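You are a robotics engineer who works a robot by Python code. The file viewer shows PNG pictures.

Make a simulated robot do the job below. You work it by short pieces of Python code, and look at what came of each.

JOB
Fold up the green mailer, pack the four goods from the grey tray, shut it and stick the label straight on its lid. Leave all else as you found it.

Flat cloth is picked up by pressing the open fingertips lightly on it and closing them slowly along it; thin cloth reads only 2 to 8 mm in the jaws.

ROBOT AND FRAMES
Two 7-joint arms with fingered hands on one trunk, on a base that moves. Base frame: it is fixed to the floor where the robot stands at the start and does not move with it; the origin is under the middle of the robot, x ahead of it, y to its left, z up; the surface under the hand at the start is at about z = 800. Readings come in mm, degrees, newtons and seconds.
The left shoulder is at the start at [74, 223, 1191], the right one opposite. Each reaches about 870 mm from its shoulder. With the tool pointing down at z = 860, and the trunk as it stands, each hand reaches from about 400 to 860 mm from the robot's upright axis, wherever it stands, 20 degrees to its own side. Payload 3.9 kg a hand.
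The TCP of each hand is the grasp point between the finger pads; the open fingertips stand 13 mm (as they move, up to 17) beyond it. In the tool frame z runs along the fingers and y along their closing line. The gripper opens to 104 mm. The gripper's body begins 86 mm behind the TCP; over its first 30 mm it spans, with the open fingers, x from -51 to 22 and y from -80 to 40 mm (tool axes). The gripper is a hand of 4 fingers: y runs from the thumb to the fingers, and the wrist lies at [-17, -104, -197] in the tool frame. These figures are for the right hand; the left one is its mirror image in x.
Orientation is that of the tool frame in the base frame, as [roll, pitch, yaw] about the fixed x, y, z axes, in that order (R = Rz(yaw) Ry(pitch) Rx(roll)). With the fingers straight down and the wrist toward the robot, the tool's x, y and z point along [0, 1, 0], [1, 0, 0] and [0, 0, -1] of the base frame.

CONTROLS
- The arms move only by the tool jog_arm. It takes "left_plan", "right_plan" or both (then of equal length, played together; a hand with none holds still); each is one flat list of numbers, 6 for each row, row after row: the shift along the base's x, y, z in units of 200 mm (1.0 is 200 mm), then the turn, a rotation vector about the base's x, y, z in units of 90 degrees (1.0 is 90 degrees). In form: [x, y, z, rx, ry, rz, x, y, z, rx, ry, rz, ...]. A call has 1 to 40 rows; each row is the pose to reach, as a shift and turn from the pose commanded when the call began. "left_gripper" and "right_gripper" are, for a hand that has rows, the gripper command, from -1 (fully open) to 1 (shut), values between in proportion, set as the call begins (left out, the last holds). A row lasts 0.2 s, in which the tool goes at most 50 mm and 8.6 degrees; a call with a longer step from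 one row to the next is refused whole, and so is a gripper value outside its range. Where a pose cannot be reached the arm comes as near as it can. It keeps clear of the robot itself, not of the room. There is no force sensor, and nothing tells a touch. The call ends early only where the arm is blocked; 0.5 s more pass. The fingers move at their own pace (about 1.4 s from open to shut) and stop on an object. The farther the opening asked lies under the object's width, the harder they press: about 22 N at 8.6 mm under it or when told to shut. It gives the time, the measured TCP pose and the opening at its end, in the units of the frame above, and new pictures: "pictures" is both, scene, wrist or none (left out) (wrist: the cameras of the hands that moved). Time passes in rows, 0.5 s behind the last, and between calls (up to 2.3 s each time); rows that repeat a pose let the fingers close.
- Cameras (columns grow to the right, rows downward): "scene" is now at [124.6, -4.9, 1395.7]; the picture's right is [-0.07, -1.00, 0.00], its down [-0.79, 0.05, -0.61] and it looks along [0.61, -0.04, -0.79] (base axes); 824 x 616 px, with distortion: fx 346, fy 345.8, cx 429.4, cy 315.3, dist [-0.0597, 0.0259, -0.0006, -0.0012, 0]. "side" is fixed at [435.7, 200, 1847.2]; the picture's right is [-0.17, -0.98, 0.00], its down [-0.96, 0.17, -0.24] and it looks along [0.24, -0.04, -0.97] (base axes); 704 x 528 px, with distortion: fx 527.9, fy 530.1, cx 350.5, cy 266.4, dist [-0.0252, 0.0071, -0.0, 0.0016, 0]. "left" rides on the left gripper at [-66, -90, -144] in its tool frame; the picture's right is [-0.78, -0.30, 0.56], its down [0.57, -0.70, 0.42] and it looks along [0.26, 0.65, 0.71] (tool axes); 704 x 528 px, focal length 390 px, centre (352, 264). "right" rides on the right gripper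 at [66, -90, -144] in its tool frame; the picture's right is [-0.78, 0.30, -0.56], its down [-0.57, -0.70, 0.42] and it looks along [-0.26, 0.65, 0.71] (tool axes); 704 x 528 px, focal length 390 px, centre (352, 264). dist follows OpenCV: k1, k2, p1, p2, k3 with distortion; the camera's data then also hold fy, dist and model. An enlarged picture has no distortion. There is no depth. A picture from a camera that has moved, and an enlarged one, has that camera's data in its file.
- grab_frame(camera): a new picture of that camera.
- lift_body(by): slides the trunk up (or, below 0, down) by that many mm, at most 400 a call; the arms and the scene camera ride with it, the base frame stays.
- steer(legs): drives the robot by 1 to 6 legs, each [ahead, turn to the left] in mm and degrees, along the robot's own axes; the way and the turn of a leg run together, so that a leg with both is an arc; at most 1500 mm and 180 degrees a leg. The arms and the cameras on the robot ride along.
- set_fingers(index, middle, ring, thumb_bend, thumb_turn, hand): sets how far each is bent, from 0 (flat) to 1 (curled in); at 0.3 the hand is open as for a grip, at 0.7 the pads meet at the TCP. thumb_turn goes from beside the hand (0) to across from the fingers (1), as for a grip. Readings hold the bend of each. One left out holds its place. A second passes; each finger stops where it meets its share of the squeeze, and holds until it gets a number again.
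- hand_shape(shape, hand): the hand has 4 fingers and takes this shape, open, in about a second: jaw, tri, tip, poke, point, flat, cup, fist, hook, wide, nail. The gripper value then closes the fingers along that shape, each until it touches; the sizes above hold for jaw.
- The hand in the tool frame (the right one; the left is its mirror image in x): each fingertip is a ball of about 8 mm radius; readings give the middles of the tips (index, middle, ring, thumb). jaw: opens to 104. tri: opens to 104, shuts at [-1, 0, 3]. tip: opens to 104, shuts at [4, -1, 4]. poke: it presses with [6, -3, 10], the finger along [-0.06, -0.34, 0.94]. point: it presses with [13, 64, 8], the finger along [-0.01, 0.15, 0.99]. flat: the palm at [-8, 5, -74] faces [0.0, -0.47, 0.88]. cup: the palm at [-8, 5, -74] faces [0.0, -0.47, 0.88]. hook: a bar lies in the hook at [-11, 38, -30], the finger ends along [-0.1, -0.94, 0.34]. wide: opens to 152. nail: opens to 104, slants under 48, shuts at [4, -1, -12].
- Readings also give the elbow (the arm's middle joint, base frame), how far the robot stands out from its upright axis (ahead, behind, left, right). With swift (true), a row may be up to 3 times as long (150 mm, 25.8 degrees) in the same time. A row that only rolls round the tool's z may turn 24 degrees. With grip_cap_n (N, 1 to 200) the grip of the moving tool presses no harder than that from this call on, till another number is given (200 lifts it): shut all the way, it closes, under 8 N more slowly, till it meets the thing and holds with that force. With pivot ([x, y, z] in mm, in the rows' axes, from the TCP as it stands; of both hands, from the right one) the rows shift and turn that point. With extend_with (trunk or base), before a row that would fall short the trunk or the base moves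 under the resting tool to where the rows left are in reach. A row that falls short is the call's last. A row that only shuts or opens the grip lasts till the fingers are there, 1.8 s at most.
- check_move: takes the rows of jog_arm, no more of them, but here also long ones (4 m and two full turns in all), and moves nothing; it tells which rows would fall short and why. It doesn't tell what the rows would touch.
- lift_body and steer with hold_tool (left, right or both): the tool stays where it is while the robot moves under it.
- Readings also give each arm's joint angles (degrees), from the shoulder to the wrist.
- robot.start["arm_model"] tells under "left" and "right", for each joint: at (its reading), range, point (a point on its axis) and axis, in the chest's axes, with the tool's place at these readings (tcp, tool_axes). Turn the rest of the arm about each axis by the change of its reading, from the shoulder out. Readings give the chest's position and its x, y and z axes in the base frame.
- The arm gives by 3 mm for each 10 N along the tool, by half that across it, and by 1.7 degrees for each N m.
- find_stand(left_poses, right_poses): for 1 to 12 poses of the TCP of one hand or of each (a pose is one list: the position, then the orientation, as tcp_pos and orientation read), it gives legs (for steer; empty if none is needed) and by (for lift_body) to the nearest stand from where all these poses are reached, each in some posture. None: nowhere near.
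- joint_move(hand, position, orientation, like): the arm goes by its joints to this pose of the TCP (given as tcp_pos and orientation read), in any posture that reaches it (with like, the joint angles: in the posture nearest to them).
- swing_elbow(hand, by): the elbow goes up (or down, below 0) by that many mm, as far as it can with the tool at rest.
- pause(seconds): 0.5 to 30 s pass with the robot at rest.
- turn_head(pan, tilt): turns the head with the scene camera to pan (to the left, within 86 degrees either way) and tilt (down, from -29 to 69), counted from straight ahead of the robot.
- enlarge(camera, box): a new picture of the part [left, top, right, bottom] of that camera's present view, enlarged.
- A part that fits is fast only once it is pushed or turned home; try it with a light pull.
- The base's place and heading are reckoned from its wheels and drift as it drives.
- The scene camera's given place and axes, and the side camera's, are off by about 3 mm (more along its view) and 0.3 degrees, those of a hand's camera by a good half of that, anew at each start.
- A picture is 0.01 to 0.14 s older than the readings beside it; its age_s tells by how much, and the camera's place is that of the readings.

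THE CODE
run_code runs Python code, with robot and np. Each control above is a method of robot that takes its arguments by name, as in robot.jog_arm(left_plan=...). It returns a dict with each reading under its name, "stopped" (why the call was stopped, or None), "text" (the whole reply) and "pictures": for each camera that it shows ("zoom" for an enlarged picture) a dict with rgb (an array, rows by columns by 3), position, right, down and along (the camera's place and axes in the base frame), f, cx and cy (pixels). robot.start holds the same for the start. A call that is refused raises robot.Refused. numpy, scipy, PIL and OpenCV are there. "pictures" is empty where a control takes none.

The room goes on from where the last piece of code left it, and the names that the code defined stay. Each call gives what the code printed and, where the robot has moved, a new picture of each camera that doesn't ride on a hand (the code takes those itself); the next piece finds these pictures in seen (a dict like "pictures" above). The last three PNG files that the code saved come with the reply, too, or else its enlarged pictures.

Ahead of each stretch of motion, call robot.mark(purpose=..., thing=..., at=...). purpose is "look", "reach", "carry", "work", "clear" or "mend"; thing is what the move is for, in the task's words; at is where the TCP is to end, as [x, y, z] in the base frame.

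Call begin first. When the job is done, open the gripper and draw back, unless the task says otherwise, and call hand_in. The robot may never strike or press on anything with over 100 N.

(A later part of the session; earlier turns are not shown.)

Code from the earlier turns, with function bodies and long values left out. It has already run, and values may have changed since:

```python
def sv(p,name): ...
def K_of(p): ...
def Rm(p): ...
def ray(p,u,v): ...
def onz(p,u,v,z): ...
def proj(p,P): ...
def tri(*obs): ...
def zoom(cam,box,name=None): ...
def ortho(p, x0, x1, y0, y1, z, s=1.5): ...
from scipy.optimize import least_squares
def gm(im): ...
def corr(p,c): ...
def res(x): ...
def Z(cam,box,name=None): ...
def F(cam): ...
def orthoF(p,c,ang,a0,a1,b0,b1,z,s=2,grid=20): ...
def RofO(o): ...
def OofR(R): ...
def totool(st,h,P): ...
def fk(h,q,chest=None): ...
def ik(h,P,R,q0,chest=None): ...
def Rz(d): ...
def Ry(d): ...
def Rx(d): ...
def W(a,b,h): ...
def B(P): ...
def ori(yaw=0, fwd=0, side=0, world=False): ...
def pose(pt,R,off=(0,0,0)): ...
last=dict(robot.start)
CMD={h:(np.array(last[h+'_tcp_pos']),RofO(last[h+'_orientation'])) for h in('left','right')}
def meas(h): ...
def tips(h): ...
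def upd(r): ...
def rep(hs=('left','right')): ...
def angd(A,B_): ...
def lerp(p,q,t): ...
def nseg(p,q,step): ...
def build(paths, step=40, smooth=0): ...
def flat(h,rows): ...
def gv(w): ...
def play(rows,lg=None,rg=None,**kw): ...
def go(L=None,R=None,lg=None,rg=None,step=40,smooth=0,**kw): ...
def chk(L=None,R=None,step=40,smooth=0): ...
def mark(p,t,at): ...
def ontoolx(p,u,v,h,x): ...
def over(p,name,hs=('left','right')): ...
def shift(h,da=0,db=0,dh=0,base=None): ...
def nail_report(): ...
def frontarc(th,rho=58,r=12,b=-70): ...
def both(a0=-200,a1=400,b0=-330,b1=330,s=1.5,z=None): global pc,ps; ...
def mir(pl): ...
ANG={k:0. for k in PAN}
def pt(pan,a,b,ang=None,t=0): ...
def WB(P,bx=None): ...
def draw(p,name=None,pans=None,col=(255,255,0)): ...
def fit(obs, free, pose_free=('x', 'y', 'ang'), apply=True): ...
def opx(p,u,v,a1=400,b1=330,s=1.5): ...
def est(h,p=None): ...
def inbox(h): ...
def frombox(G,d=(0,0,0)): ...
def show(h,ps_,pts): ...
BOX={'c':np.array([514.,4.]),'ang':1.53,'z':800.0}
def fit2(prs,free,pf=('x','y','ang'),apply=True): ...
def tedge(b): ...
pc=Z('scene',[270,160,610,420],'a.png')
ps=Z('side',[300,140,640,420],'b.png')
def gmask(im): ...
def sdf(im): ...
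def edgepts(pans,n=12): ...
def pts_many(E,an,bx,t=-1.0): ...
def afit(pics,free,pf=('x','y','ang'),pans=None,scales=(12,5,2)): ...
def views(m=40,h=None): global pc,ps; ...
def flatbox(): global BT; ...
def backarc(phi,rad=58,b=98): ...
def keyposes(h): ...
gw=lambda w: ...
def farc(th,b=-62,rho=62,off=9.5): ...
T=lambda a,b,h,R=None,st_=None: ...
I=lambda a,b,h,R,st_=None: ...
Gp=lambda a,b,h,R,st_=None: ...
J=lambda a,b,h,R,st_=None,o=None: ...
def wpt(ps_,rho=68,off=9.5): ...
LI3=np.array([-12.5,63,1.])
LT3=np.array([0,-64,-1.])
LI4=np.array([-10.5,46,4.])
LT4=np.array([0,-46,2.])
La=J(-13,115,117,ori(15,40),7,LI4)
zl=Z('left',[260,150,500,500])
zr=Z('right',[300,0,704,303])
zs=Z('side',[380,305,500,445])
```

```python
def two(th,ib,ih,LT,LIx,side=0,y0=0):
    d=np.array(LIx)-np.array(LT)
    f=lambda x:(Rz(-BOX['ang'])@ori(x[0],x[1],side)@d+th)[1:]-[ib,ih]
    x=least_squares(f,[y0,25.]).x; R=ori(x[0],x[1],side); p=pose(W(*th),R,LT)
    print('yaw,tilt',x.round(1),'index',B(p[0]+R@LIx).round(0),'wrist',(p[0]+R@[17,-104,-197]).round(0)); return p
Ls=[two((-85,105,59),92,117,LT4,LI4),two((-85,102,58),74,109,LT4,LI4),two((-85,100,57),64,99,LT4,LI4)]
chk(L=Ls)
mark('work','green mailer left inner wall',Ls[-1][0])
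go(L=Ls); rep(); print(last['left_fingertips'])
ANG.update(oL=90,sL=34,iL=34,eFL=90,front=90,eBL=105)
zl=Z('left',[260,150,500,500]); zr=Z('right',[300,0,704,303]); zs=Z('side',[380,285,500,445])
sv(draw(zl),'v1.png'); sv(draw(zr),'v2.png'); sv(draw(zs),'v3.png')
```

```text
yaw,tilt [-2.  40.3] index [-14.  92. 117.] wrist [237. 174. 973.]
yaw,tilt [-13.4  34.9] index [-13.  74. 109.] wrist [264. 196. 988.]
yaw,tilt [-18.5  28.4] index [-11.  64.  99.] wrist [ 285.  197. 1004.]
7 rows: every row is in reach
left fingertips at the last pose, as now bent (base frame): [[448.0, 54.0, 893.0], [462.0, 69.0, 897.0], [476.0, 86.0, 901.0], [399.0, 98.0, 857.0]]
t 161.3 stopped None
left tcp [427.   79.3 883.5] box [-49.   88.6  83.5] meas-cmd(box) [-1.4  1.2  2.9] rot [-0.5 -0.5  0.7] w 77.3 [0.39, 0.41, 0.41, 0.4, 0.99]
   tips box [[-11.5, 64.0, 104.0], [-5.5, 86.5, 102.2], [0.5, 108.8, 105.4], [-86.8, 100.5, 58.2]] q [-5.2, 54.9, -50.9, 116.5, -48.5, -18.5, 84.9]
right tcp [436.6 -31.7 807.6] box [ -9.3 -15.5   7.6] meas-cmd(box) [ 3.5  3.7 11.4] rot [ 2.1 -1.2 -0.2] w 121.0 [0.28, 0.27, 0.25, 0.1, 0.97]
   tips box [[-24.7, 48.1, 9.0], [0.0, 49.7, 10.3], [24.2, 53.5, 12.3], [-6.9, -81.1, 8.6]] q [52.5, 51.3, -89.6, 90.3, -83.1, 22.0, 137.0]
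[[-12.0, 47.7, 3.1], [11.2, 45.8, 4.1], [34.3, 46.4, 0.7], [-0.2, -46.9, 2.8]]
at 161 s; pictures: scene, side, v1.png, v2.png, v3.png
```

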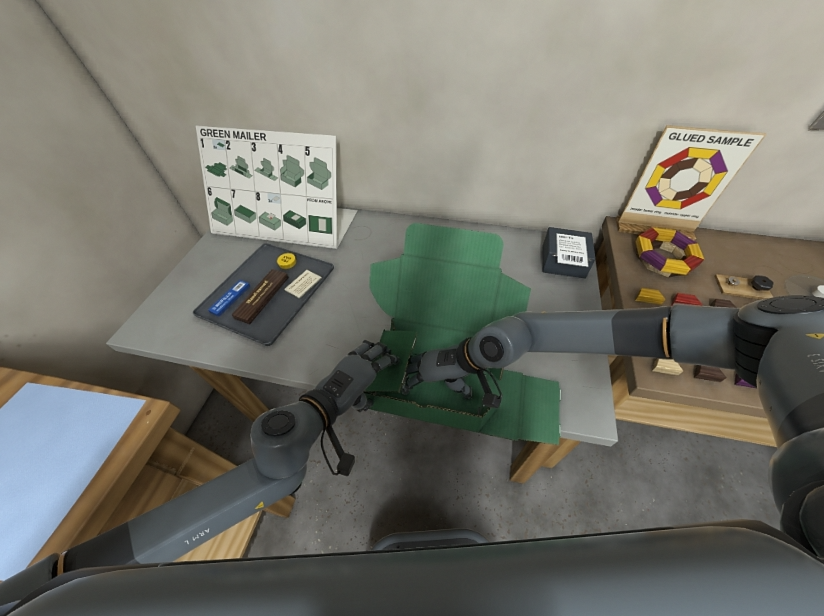

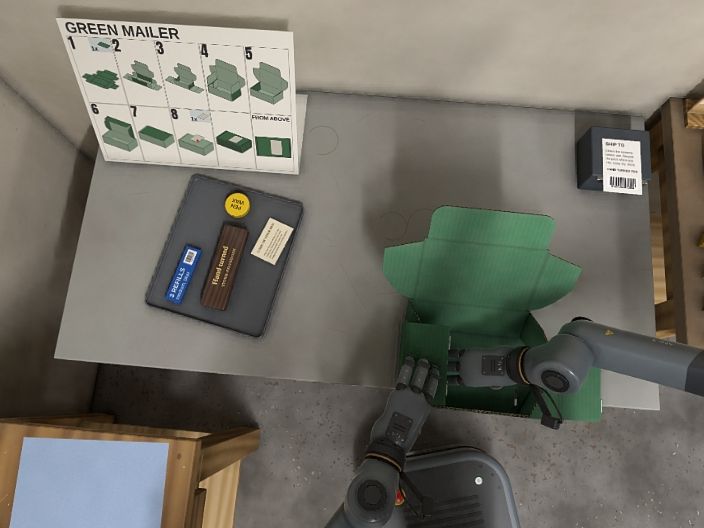

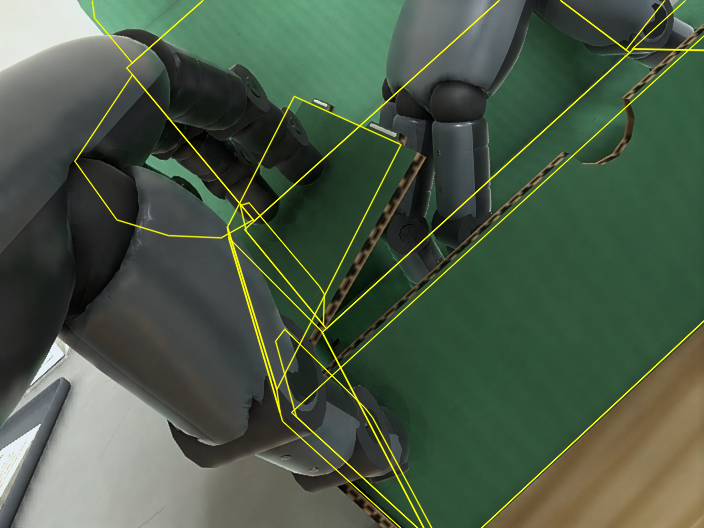

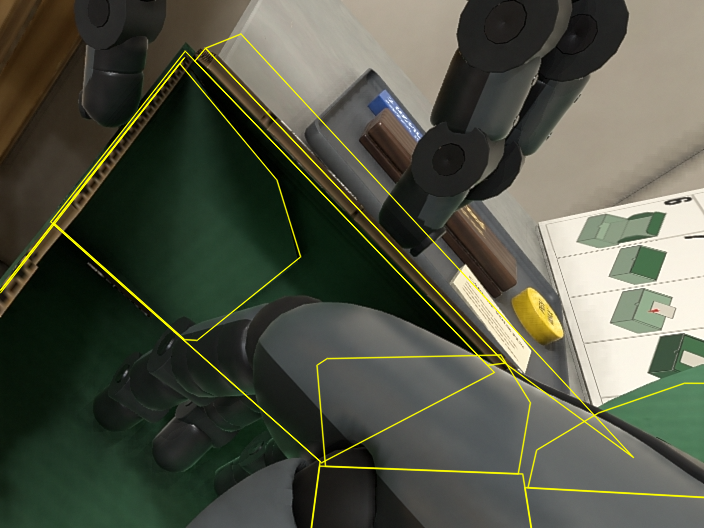

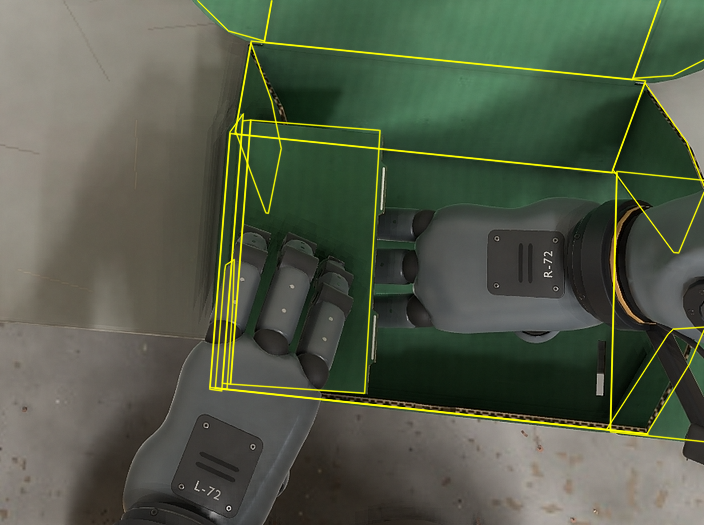

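```python
Lh=two((-85.5,100,57),63,94,LT4,LI4)
Rp=[pose(W(-11,-24,14),ori(92,0))+(20,),pose(W(-4,-48,34),ori(90,0,2))+(35,),pose(W(10,-85,78),ori(90,0,7))+(45,),pose(W(52,-116,84),ori(90,0,13))+(45,),pose(W(63,-115,62),ori(90,0,15))+(30,)]
def rear(th,rad=63.5,phi0=79.,dh=0):   # TCP on the right back ear, back wall at th
    ph=np.radians(phi0-(th-52)); return pose(W(75-rad*np.cos(ph),-114.5,-1.5+rad*np.sin(ph)+dh),ori(90,0,15-(th-52)))
chk(L=[Lh]*7,R=Rp+[rear(70),rear(88)])
mark('reach','green mailer right back ear',Rp[-1][0])
go(L=[Lh]*5,R=Rp,smooth=1)
ANG.update(sL=39,iL=39,eBL=115)
views(60); afit([ps,pc],['back','eBR','eFR'],pans=['back','lid','tuck','wL','wR','oR','iR','eBR','eFR']); rep()
sv(draw(ps),'v1.png'); sv(draw(pc),'v2.png'); sv(np.hstack([draw(F('left')),draw(F('right'))]),'v3.png')
```

```text
yaw,tilt [-18.7  25. ] index [-9. 63. 94.] wrist [ 292.  192. 1013.]
13 rows: every row is in reach
left fingertips at the last pose, as now bent (base frame): [[459.0, 45.0, 897.0], [470.0, 64.0, 895.0], [481.0, 84.0, 898.0], [393.0, 102.0, 856.0]]
right fingertips at the last pose, as now bent (base frame): [[452.0, -71.0, 838.0], [473.0, -77.0, 848.0], [495.0, -80.0, 859.0], [427.0, -200.0, 844.0]]
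afit [450.6 -19.4] {'ang': -16.0, 'z': 800.0, 'pitch': 0.0, 'roll': 0.0} {'back': 56.1, 'eBR': 69.1, 'eFR': 65.2} inliers 0.76
t 163.5 stopped None
left tcp [428.8  78.8 883.7] box [-48.   88.4  83.7] meas-cmd(box) [-0.3  1.7  5.5] rot [-1.1 -0.5  0.5] w 78.4 [0.4, 0.41, 0.41, 0.4, 0.99]
   tips box [[-10.3, 64.4, 100.3], [-3.6, 85.8, 100.0], [2.7, 108.1, 103.1], [-87.0, 100.7, 60.6]] q [0.8, 58.5, -56.6, 118.7, -40.3, -22.8, 82.1]
right tcp [ 478.1 -148.1  864.3] box [  61.9 -116.2   64.3] meas-cmd(box) [-0.6 -1.1  2.3] rot [ 0.2 -0.4  0.2] w 119.4 [0.26, 0.26, 0.25, 0.03, 0.97]
   tips box [[49.6, -50.3, 68.8], [72.2, -48.1, 62.0], [96.8, -47.9, 58.8], [62.0, -183.7, 66.1]] q [46.9, 61.2, -77.4, 80.6, -53.1, 47.9, 111.1]
at 163 s; pictures: scene, side, v1.png, v2.png, v3.png
```

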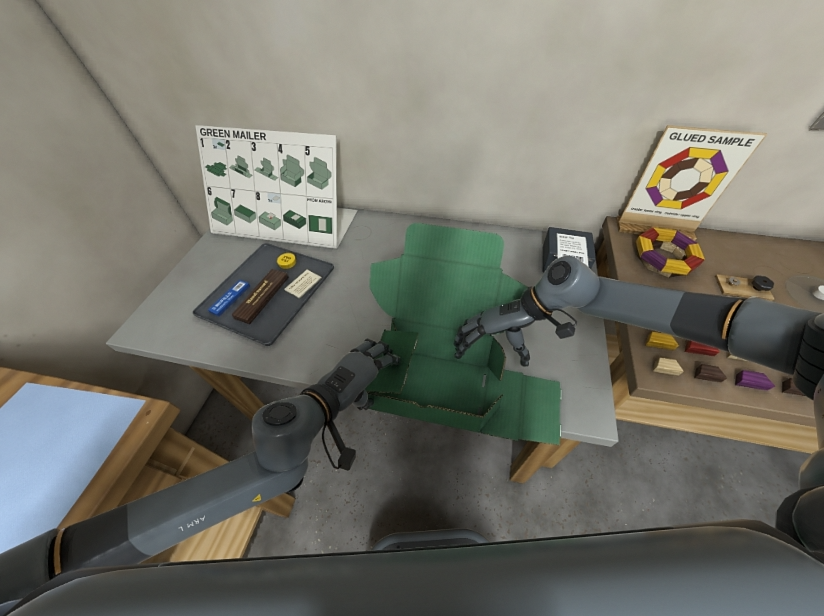

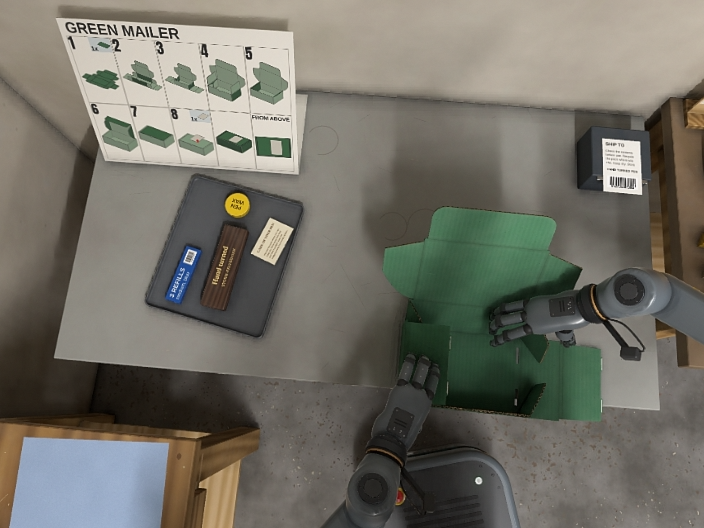

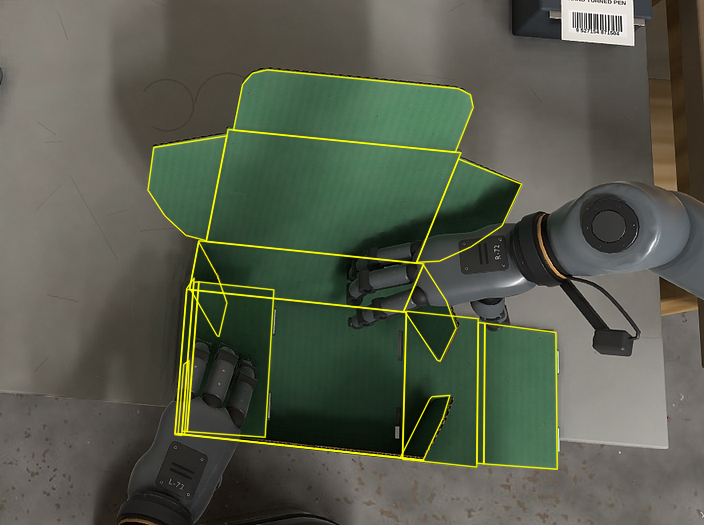

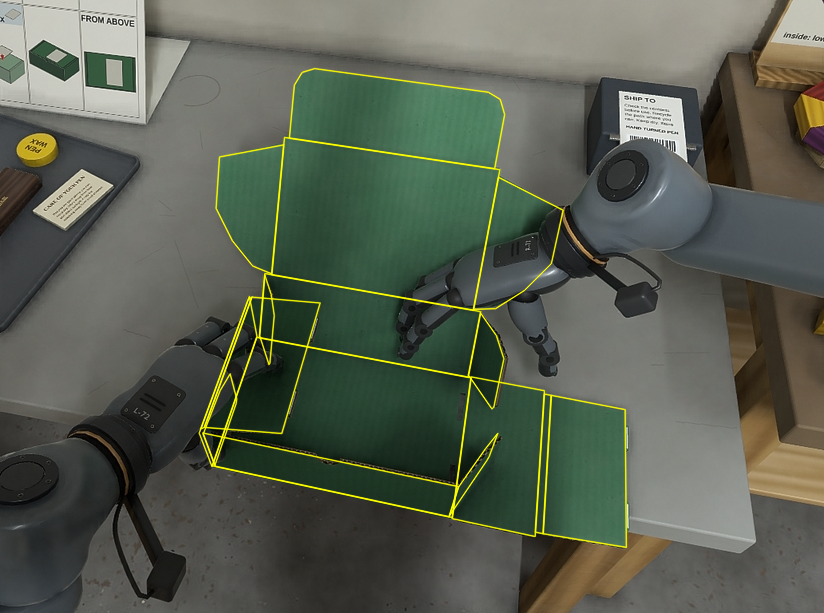

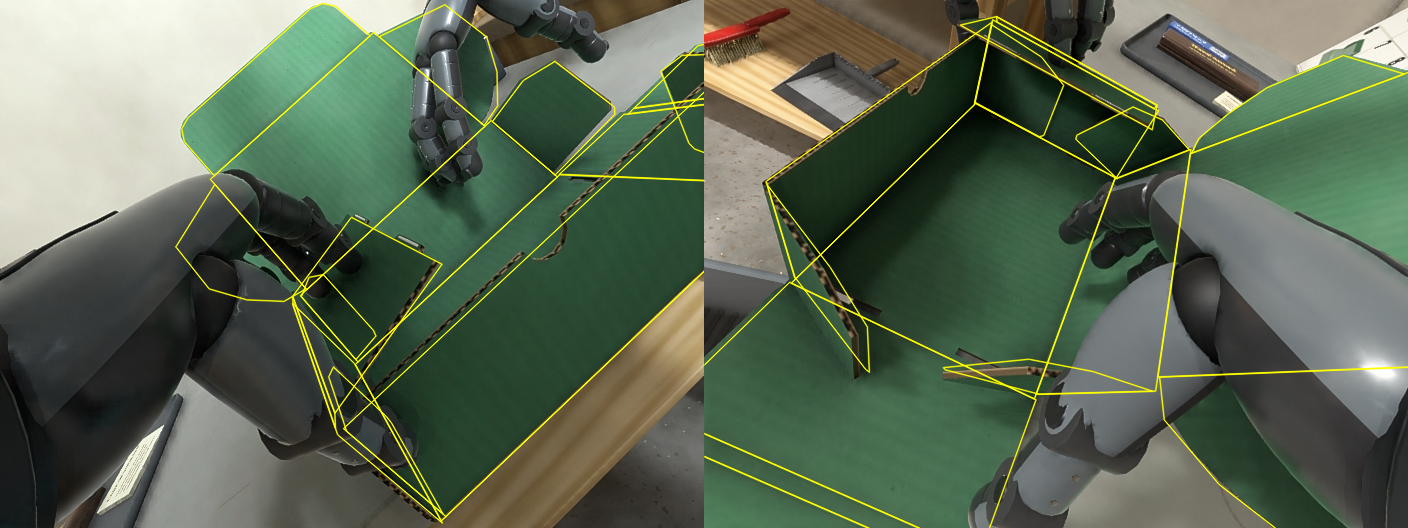

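```python
mark('work','green mailer back wall',W(29,-115,45))
go(R=[CMD['right']],rg=1,grip_cap_n=200); rep(('right',))
G0=inbox('right')
def swing(G,d,shr=0,c=np.array([75,0,-1.5])):
    Rr=Ry(-d); v=G[0]-c; vb=np.array([0,v[1],0]); w=v-vb; w=w*(1-shr/np.linalg.norm(w))
    return frombox((c+vb+Rr@w,Rr@G[1]))
Rs=[swing(G0,8,2),swing(G0,16,3),swing(G0,24,3),swing(G0,31,3)]
print([B(p[0]).round(0) for p in Rs]); chk(R=Rs)
go(R=Rs)
ANG.update(back=86,eBR=90,eBL=92)
views(60); afit([ps,pc],['back','lid'],pans=['back','lid','tuck','wL','wR','oR','iR']); rep()
sv(draw(ps),'v1.png'); sv(draw(pc),'v2.png'); sv(np.hstack([draw(F('left')),draw(F('right'))]),'v3.png')
```

```text
t 168.4 stopped None
right tcp [ 477.8 -144.5  862.4] box [  60.6 -112.8   62.4] meas-cmd(box) [-1.8  2.3  0.4] rot [ 0.4 -0.5  0.3] w 1.3 [0.71, 0.71, 0.7, 0.68, 1.0]
   tips box [[53.9, -107.7, 61.3], [70.3, -107.4, 57.0], [89.5, -106.4, 55.0], [59.6, -121.6, 60.3]] q [46.8, 61.1, -77.4, 80.7, -53.1, 47.8, 110.9]
[array([  54., -115.,   58.]), array([  47., -115.,   53.]), array([  39., -115.,   49.]), array([  34., -115.,   44.])]
4 rows: every row is in reach
right fingertips at the last pose, as now bent (base frame): [[447.0, -133.0, 840.0], [464.0, -137.0, 844.0], [480.0, -141.0, 853.0], [449.0, -148.0, 842.0]]
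afit [453.7 -21.8] {'ang': -16.8, 'z': 800.0, 'pitch': 0.0, 'roll': 0.0} {'back': 89.0, 'lid': -2.0} inliers 0.83
t 169.8 stopped None
left tcp [428.4  79.  878.2] box [-53.3  89.2  78.2] meas-cmd(box) [-0.8  1.8 -0. ] rot [-0.3  0.   0.8] w 77.5 [0.44, 0.41, 0.41, 0.39, 0.99]
   tips box [[-18.9, 66.7, 90.9], [-8.7, 87.3, 93.9], [-2.8, 109.7, 97.1], [-92.2, 101.3, 55.7]] q [1.6, 58.8, -57.7, 118.7, -39.1, -23.6, 81.4]
right tcp [ 451.6 -138.9  847.4] box [  31.9 -112.7   47.4] meas-cmd(box) [0.3 0.4 3.1] rot [ 0.4 -0.6  0.4] w 0.4 [0.71, 0.71, 0.71, 0.68, 1.0]
   tips box [[25.9, -108.8, 41.7], [42.8, -107.2, 47.8], [60.9, -106.8, 56.0], [32.1, -121.5, 45.0]] q [53.5, 72.0, -90.5, 105.6, -100.5, 13.2, 144.2]
at 170 s; pictures: scene, side, v1.png, v2.png, v3.png
```

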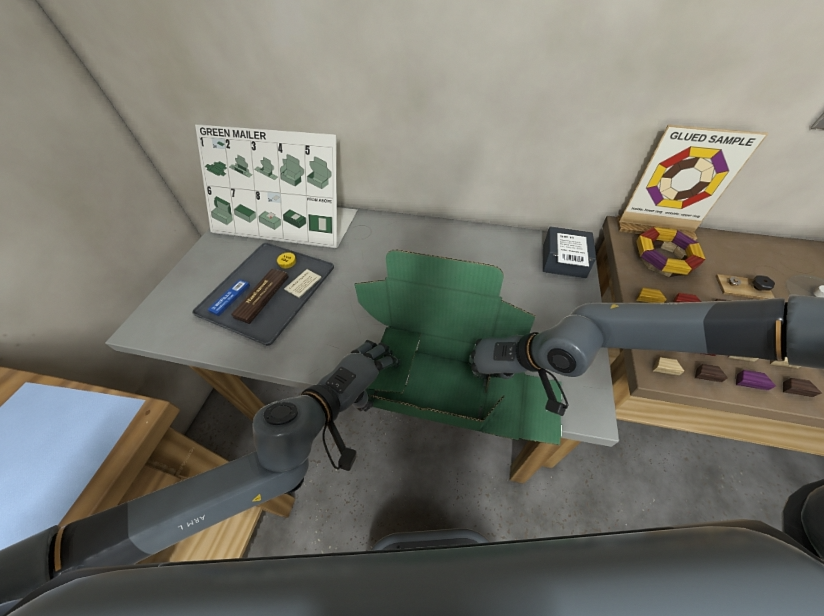

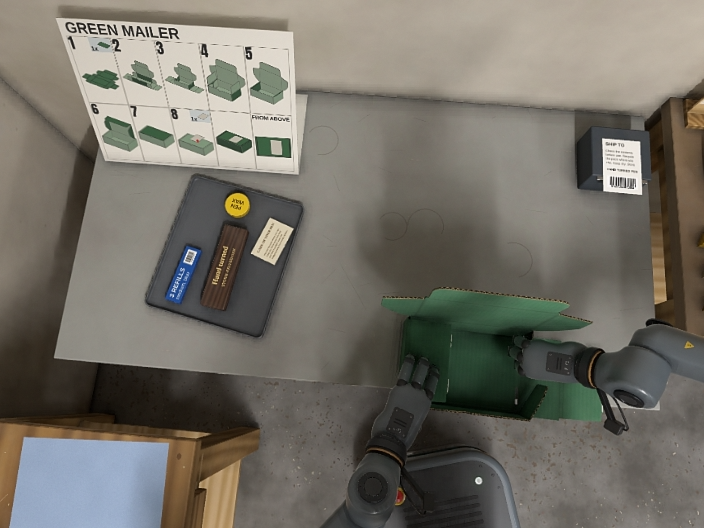

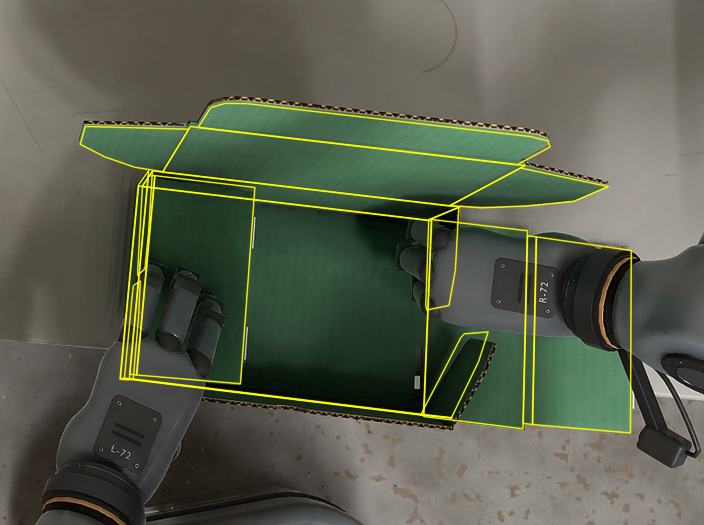

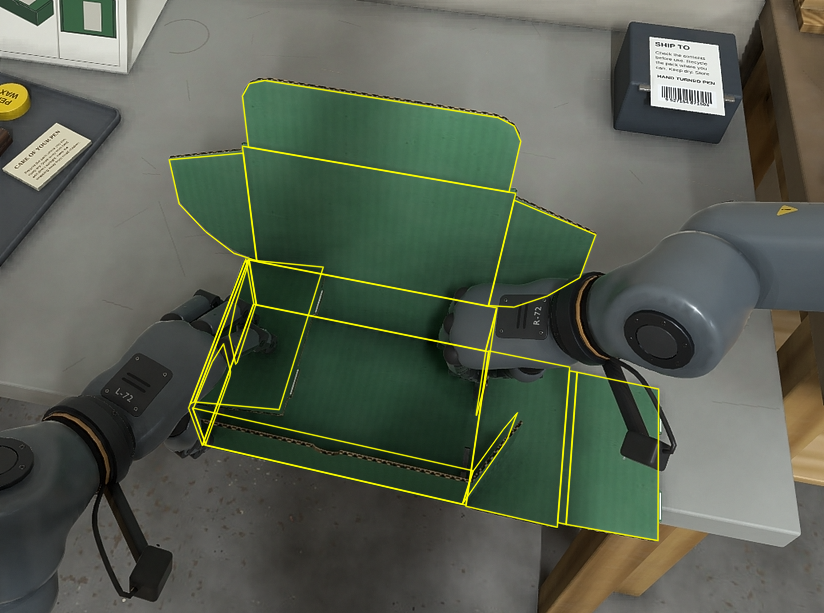

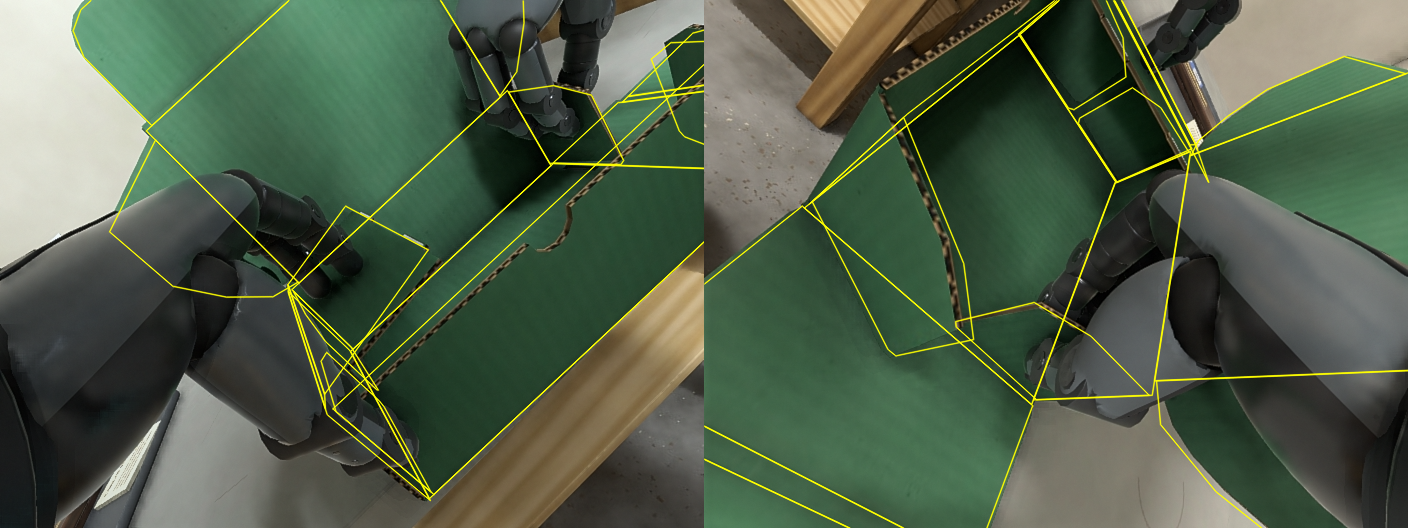

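```python
Ls=[two((-84,101,54),64,77,LT4,LI4,side=12,y0=-15)]
print([B(Ls[0][0]+Ls[0][1]@v).round(0) for v in ([11,46,4],[34,46,0.5])]); chk(L=Ls)
mark('work','green mailer left inner wall',Ls[-1][0])
go(L=Ls,step=10); 
ANG.update(oL=90,sL=49,iL=49,front=90,eFL=90,eBL=90)
views(60); afit([ps,pc],['back','lid'],pans=['back','lid','tuck','wL','wR','oR','iR']); rep()
zl=Z('left',[260,150,500,500]); zr=Z('right',[300,0,560,220]); zs=Z('side',[380,285,500,445])
sv(draw(zl),'v1.png'); sv(draw(zr),'v2.png'); sv(draw(zs),'v3.png')
```

```text
yaw,tilt [-14.3  17.5] index [-2. 64. 77.] wrist [ 294.  142. 1026.]
[array([ 3., 84., 81.]), array([  7., 106.,  90.])]
2 rows: every row is in reach
left fingertips at the last pose, as now bent (base frame): [[468.0, 42.0, 878.0], [480.0, 60.0, 882.0], [490.0, 80.0, 891.0], [401.0, 101.0, 853.0]]
afit [458.4 -22.6] {'ang': -18.7, 'z': 800.0, 'pitch': 0.0, 'roll': 0.0} {'back': 90.1, 'lid': -2.1} inliers 0.83
t 171.2 stopped None
left tcp [438.1  74.5 871.3] box [-50.3  85.4  71.3] meas-cmd(box) [0.1 0.6 1.9] rot [-0.1 -0.6  0.5] w 77.9 [0.41, 0.4, 0.41, 0.39, 0.99]
   tips box [[-9.5, 63.5, 79.7], [-4.7, 84.9, 83.8], [-0.7, 106.3, 92.0], [-91.7, 98.3, 54.4]] q [13.2, 55.4, -69.9, 120.9, -29.4, -46.5, 67.7]
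right tcp [ 451.3 -138.9  846.9] box [  30.5 -112.5   46.9] meas-cmd(box) [0.  0.4 2.6] rot [ 0.3 -0.5  0.2] w 0.5 [0.71, 0.71, 0.71, 0.68, 1.0]
   tips box [[24.4, -108.7, 41.2], [41.6, -108.5, 46.7], [59.4, -106.3, 55.3], [31.0, -121.2, 44.6]] q [53.4, 71.7, -90.7, 105.1, -100.2, 13.2, 143.8]
at 171 s; pictures: scene, side, v1.png, v2.png, v3.png
```

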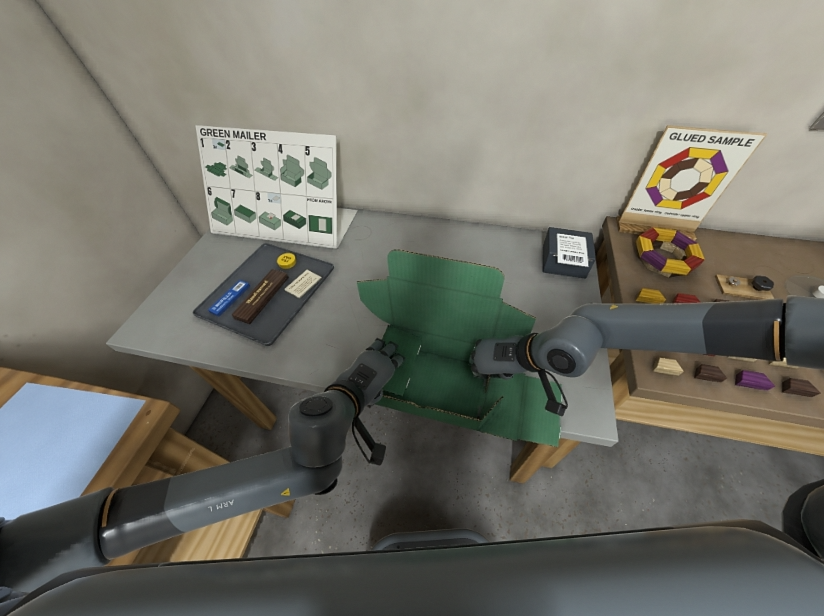

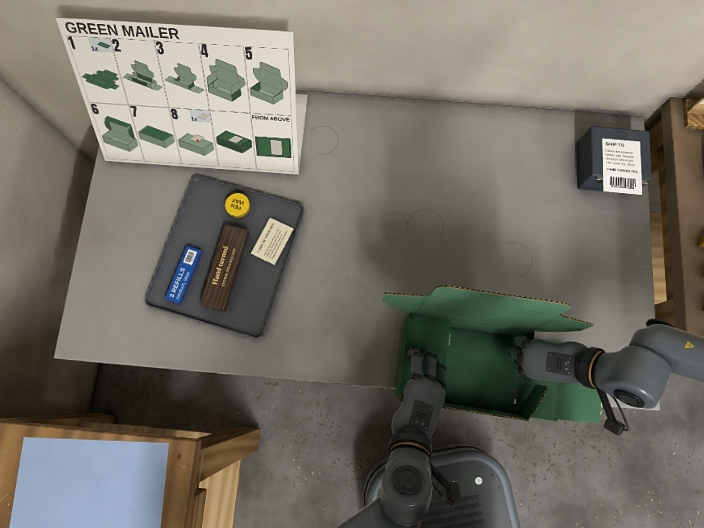

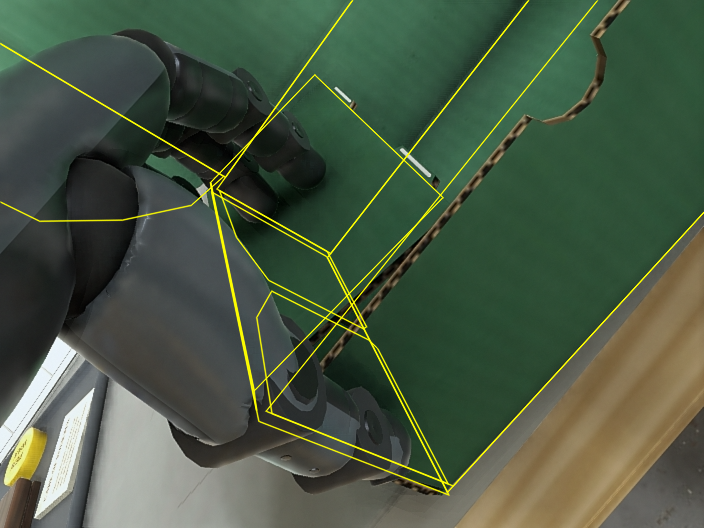

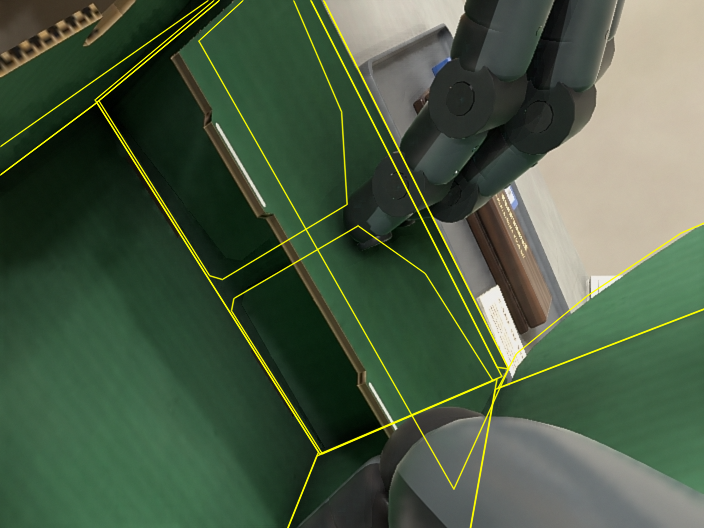

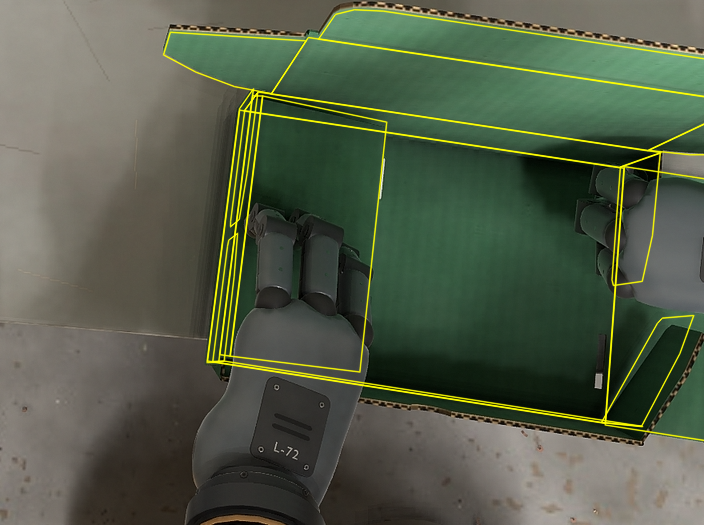

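```python
LT5=np.array([0,-37,2.5]); F5=np.array([[-10,36,4],[11.3,36,4],[33,36.5,.3]])
K=lambda a,b,h,R,st_=14: pose(W(a,b,h),R,LT5)+(st_,)
Ls=[K(-88,110,50,ori(-36,11,14)),K(-89,123,48,ori(-52,11,10)),K(-74,129,46,ori(-66,10,5)),K(-58,127,43,ori(-78,9,0))]
for p in Ls: print(B(p[0]+F5@p[1].T).round(0).tolist(),(p[0]+p[1]@[17,-104,-197]).round(0))
chk(L=Ls)
go(L=Ls,lg=gw(57)); 
ANG.update(oL=90,sL=62,iL=62,front=82,eFL=90,eBL=90)
views(60); afit([ps,pc],['back','lid'],pans=['back','lid','tuck','wL','wR','oR','iR']); rep()
zl=Z('left',[260,150,560,500]); zr=Z('right',[280,0,560,220]); zs=Z('side',[380,285,500,445])
sv(draw(zl),'v1.png'); sv(draw(zr),'v2.png'); sv(draw(zs),'v3.png')
```

```text
[[-37.0, 57.0, 60.0], [-25.0, 74.0, 65.0], [-13.0, 91.0, 74.0]] [ 328.  178. 1032.]
[[-54.0, 59.0, 59.0], [-38.0, 72.0, 62.0], [-21.0, 85.0, 70.0]] [ 365.  215. 1031.]
[[-55.0, 59.0, 56.0], [-35.0, 67.0, 58.0], [-16.0, 76.0, 64.0]] [ 421.  224. 1032.]
[[-53.0, 54.0, 53.0], [-32.0, 59.0, 53.0], [-11.0, 63.0, 57.0]] [ 472.  211. 1030.]
10 rows: every row is in reach
left fingertips at the last pose, as now bent (base frame): [[423.0, 37.0, 855.0], [445.0, 35.0, 855.0], [468.0, 33.0, 859.0], [444.0, 128.0, 842.0]]
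afit [458.3 -22.4] {'ang': -18.7, 'z': 800.0, 'pitch': 0.0, 'roll': 0.0} {'back': 90.1, 'lid': -1.8} inliers 0.83
t 173.8 stopped None
left tcp [441.   81.9 851.8] box [-49.9  93.3  51.8] meas-cmd(box) [0.5 1.8 0.5] rot [-0.3 -0.1  0.5] w 77.3 [0.41, 0.41, 0.41, 0.39, 0.99]
   tips box [[-50.7, 46.3, 55.8], [-29.3, 51.5, 55.5], [-6.5, 55.9, 58.7], [-59.3, 137.6, 41.2]] q [77.8, 57.1, -125.9, 98.3, 5.1, 25.5, 48.2]
right tcp [ 451.3 -138.8  846.7] box [  30.6 -112.5   46.7] meas-cmd(box) [0.  0.4 2.4] rot [ 0.3 -0.4  0.2] w 0.5 [0.71, 0.71, 0.71, 0.68, 1.0]
   tips box [[24.5, -108.8, 41.0], [41.6, -108.5, 46.5], [59.5, -106.3, 55.0], [31.1, -121.3, 44.4]] q [53.4, 71.7, -90.7, 105.1, -100.3, 13.2, 143.9]
at 177 s; pictures: scene, side, v1.png, v2.png, v3.png
```

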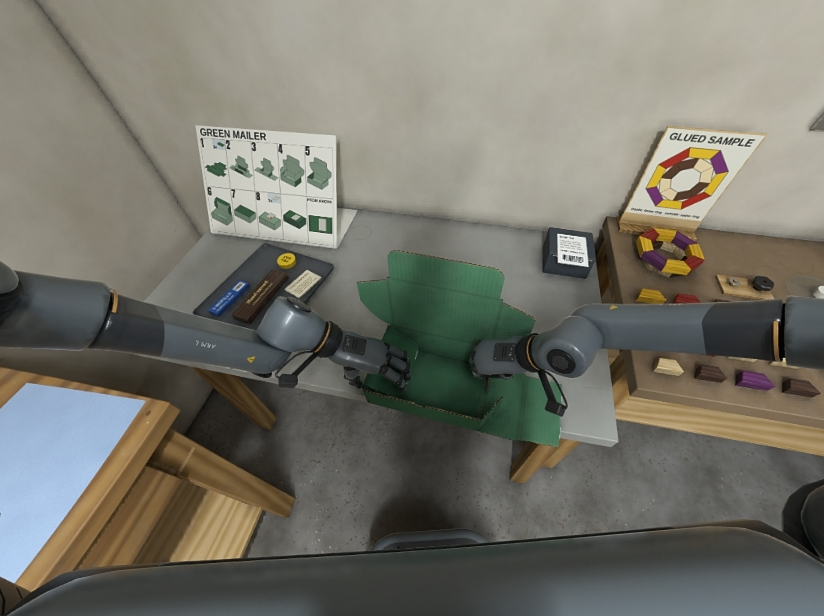

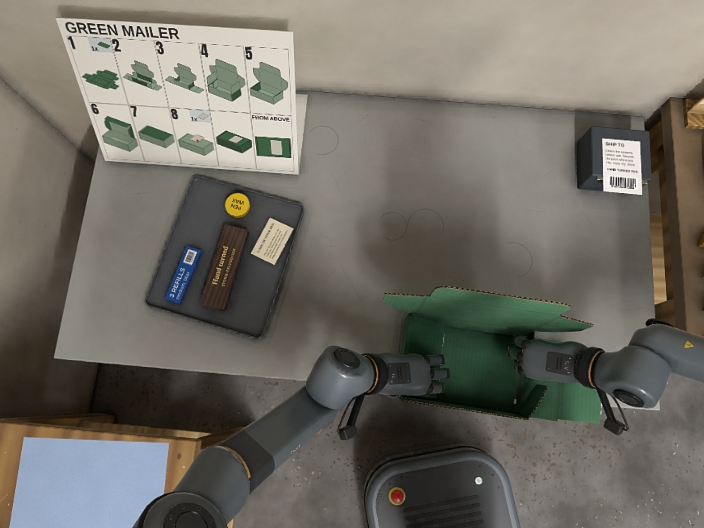

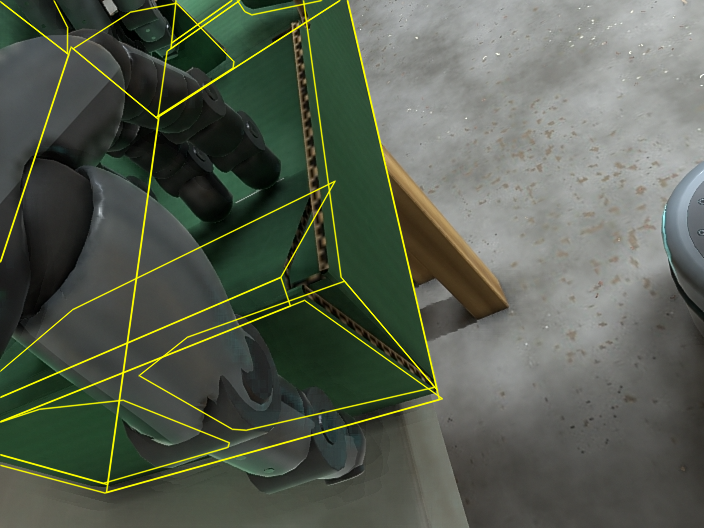

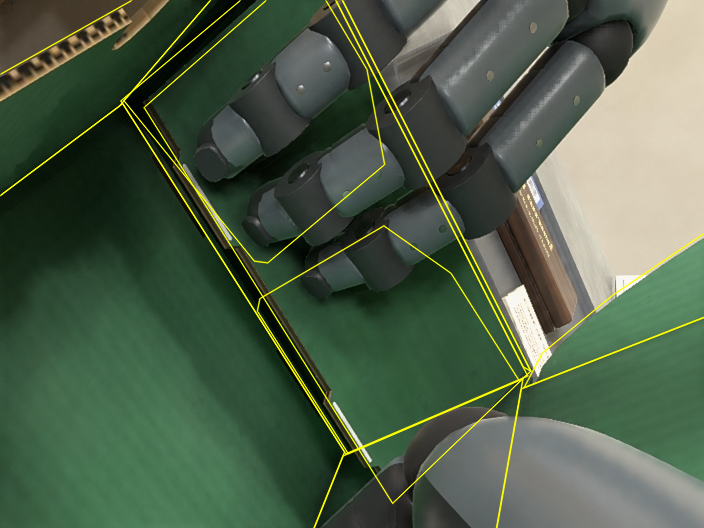

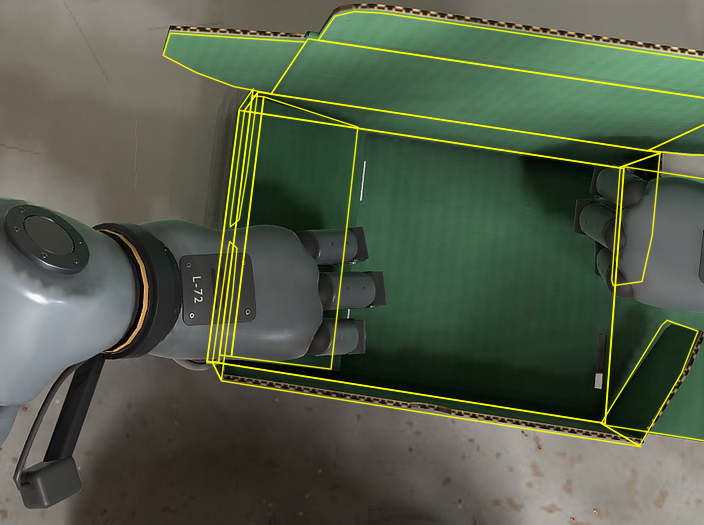

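```python
Ls=[pose(W(-49,103,42),ori(-81,6)),pose(W(-47,112,34),ori(-85,2)),pose(W(-46,112.5,31),ori(-86,0)),pose(W(-46,112.5,31),ori(-86,0))]
chk(L=Ls)
mark('work','green mailer left inner wall',Ls[-1][0])
r=go(L=Ls,lg=1,grip_cap_n=200); print(r['text'][:300])
ANG.update(oL=90,sL=90,iL=90,front=85,eFL=90,eBL=90)
views(60); afit([ps,pc],['back','lid'],pans=['back','lid','tuck','wL','wR','oR','iR']); rep()
zl=Z('left',[260,150,560,500]); zr=Z('right',[280,0,560,220]); zs=Z('side',[380,285,500,445])
sv(zl['rgb'],'v1.png'); sv(zr['rgb'],'v2.png'); sv(draw(zs),'v3.png')
```

```text
4 rows: every row is in reach
left fingertips at the last pose, as now bent (base frame): [[428.0, 59.0, 828.0], [450.0, 54.0, 828.0], [472.0, 48.0, 832.0], [461.0, 146.0, 829.0]]
clock: 180.1
left_tcp_pos: [452.1, 101.0, 832.2]
left_orientation: [179.9, -0.4, -14.3]
left_grip_width: 64.0
left_shape: wide
left_bend: [0.43, 0.41, 0.42, 0.48, 1.0]
left_fingertips: [[-11.1, 41.9, 4.0], [10.9, 46.5, 3.7], [32.8, 43.7, 0.6], [0.6, -35.4, 2.4]]
left_joint angles: [84.5, 49.7, -133.
afit [458.6 -22.6] {'ang': -18.8, 'z': 800.0, 'pitch': 0.0, 'roll': 0.0} {'back': 90.5, 'lid': -2.0} inliers 0.82
t 180.1 stopped None
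left tcp [452.1 101.  832.2] box [-45.9 114.9  32.2] meas-cmd(box) [0.5 2.4 1.2] rot [-0.2 -0.4  0.4] w 64.0 [0.43, 0.41, 0.42, 0.48, 1.0]
   tips box [[-53.7, 72.3, 28.2], [-31.4, 69.4, 28.7], [-9.8, 73.9, 31.9], [-48.1, 150.3, 29.7]] q [84.5, 49.7, -133.9, 92.2, 0.1, 27.9, 51.8]
right tcp [ 451.2 -138.5  846.4] box [  30.3 -112.1   46.4] meas-cmd(box) [-0.2  0.7  2.1] rot [ 0.2 -0.4  0.3] w 1.0 [0.71, 0.71, 0.71, 0.68, 1.0]
   tips box [[24.2, -108.4, 40.7], [41.3, -107.0, 47.2], [59.2, -105.8, 54.7], [31.8, -121.6, 44.6]] q [53.4, 71.6, -90.8, 105.0, -100.1, 13.2, 143.7]
at 183 s; pictures: scene, side, v1.png, v2.png, v3.png
```

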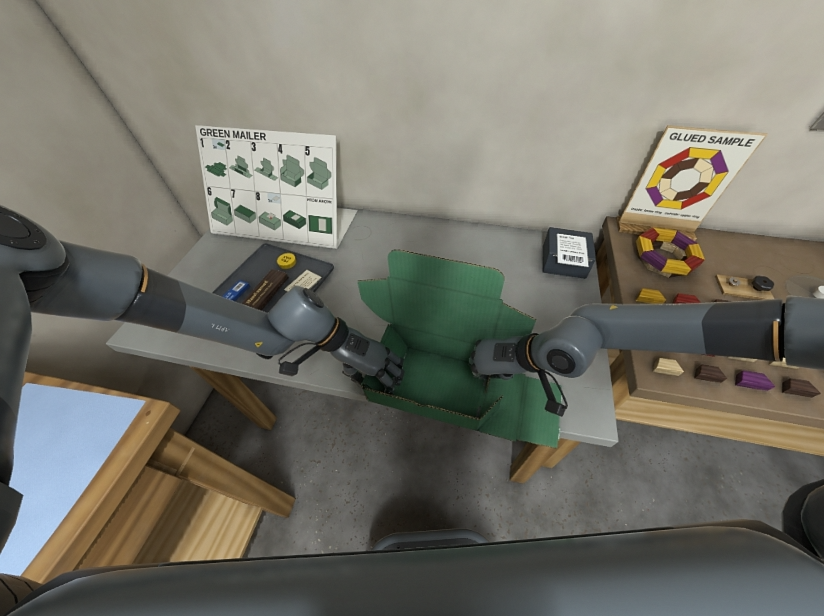

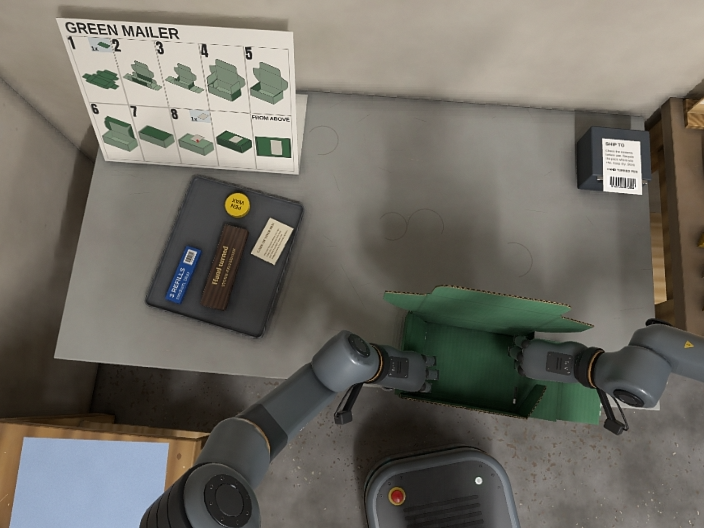

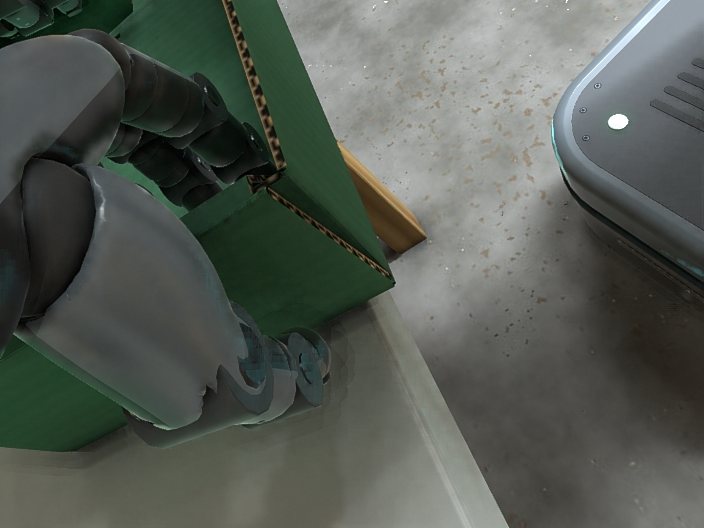

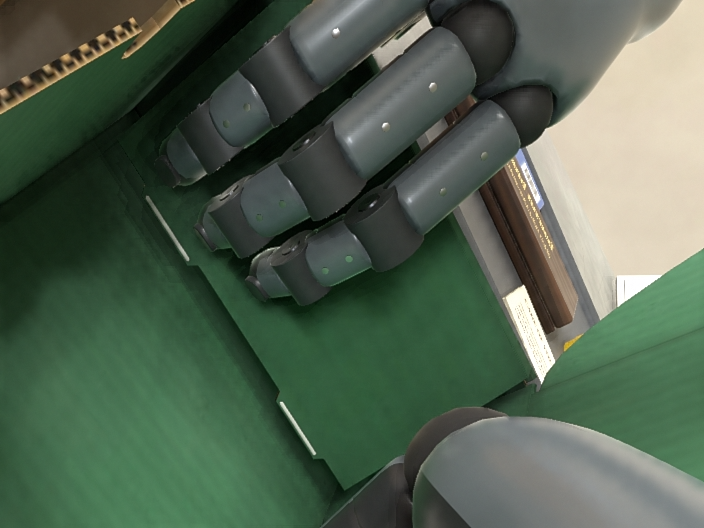

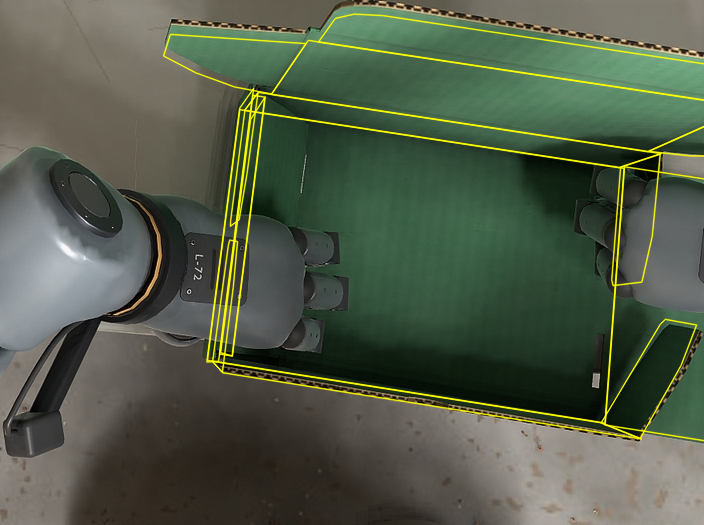

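```python
r=robot.grab_frame(camera='left'); print(r['text'][:420]); upd(r); rep(('left',))
zr=Z('right',[280,0,560,220]); sv(zr['rgb'],'v2.png'); sv(r['pictures']['left']['rgb'],'v1.png')
```

```text
taken
t 180.1 stopped None
left tcp [452.1 101.  832.2] box [-45.9 114.9  32.2] meas-cmd(box) [0.5 2.4 1.2] rot [-0.2 -0.4  0.4] w 64.0 [0.43, 0.41, 0.42, 0.48, 1.0]
   tips box [[-53.7, 72.3, 28.2], [-31.4, 69.4, 28.7], [-9.8, 73.9, 31.9], [-48.1, 150.3, 29.7]] q [84.5, 49.7, -133.9, 92.2, 0.1, 27.9, 51.8]
at 185 s; pictures: v2.png, v1.png
```

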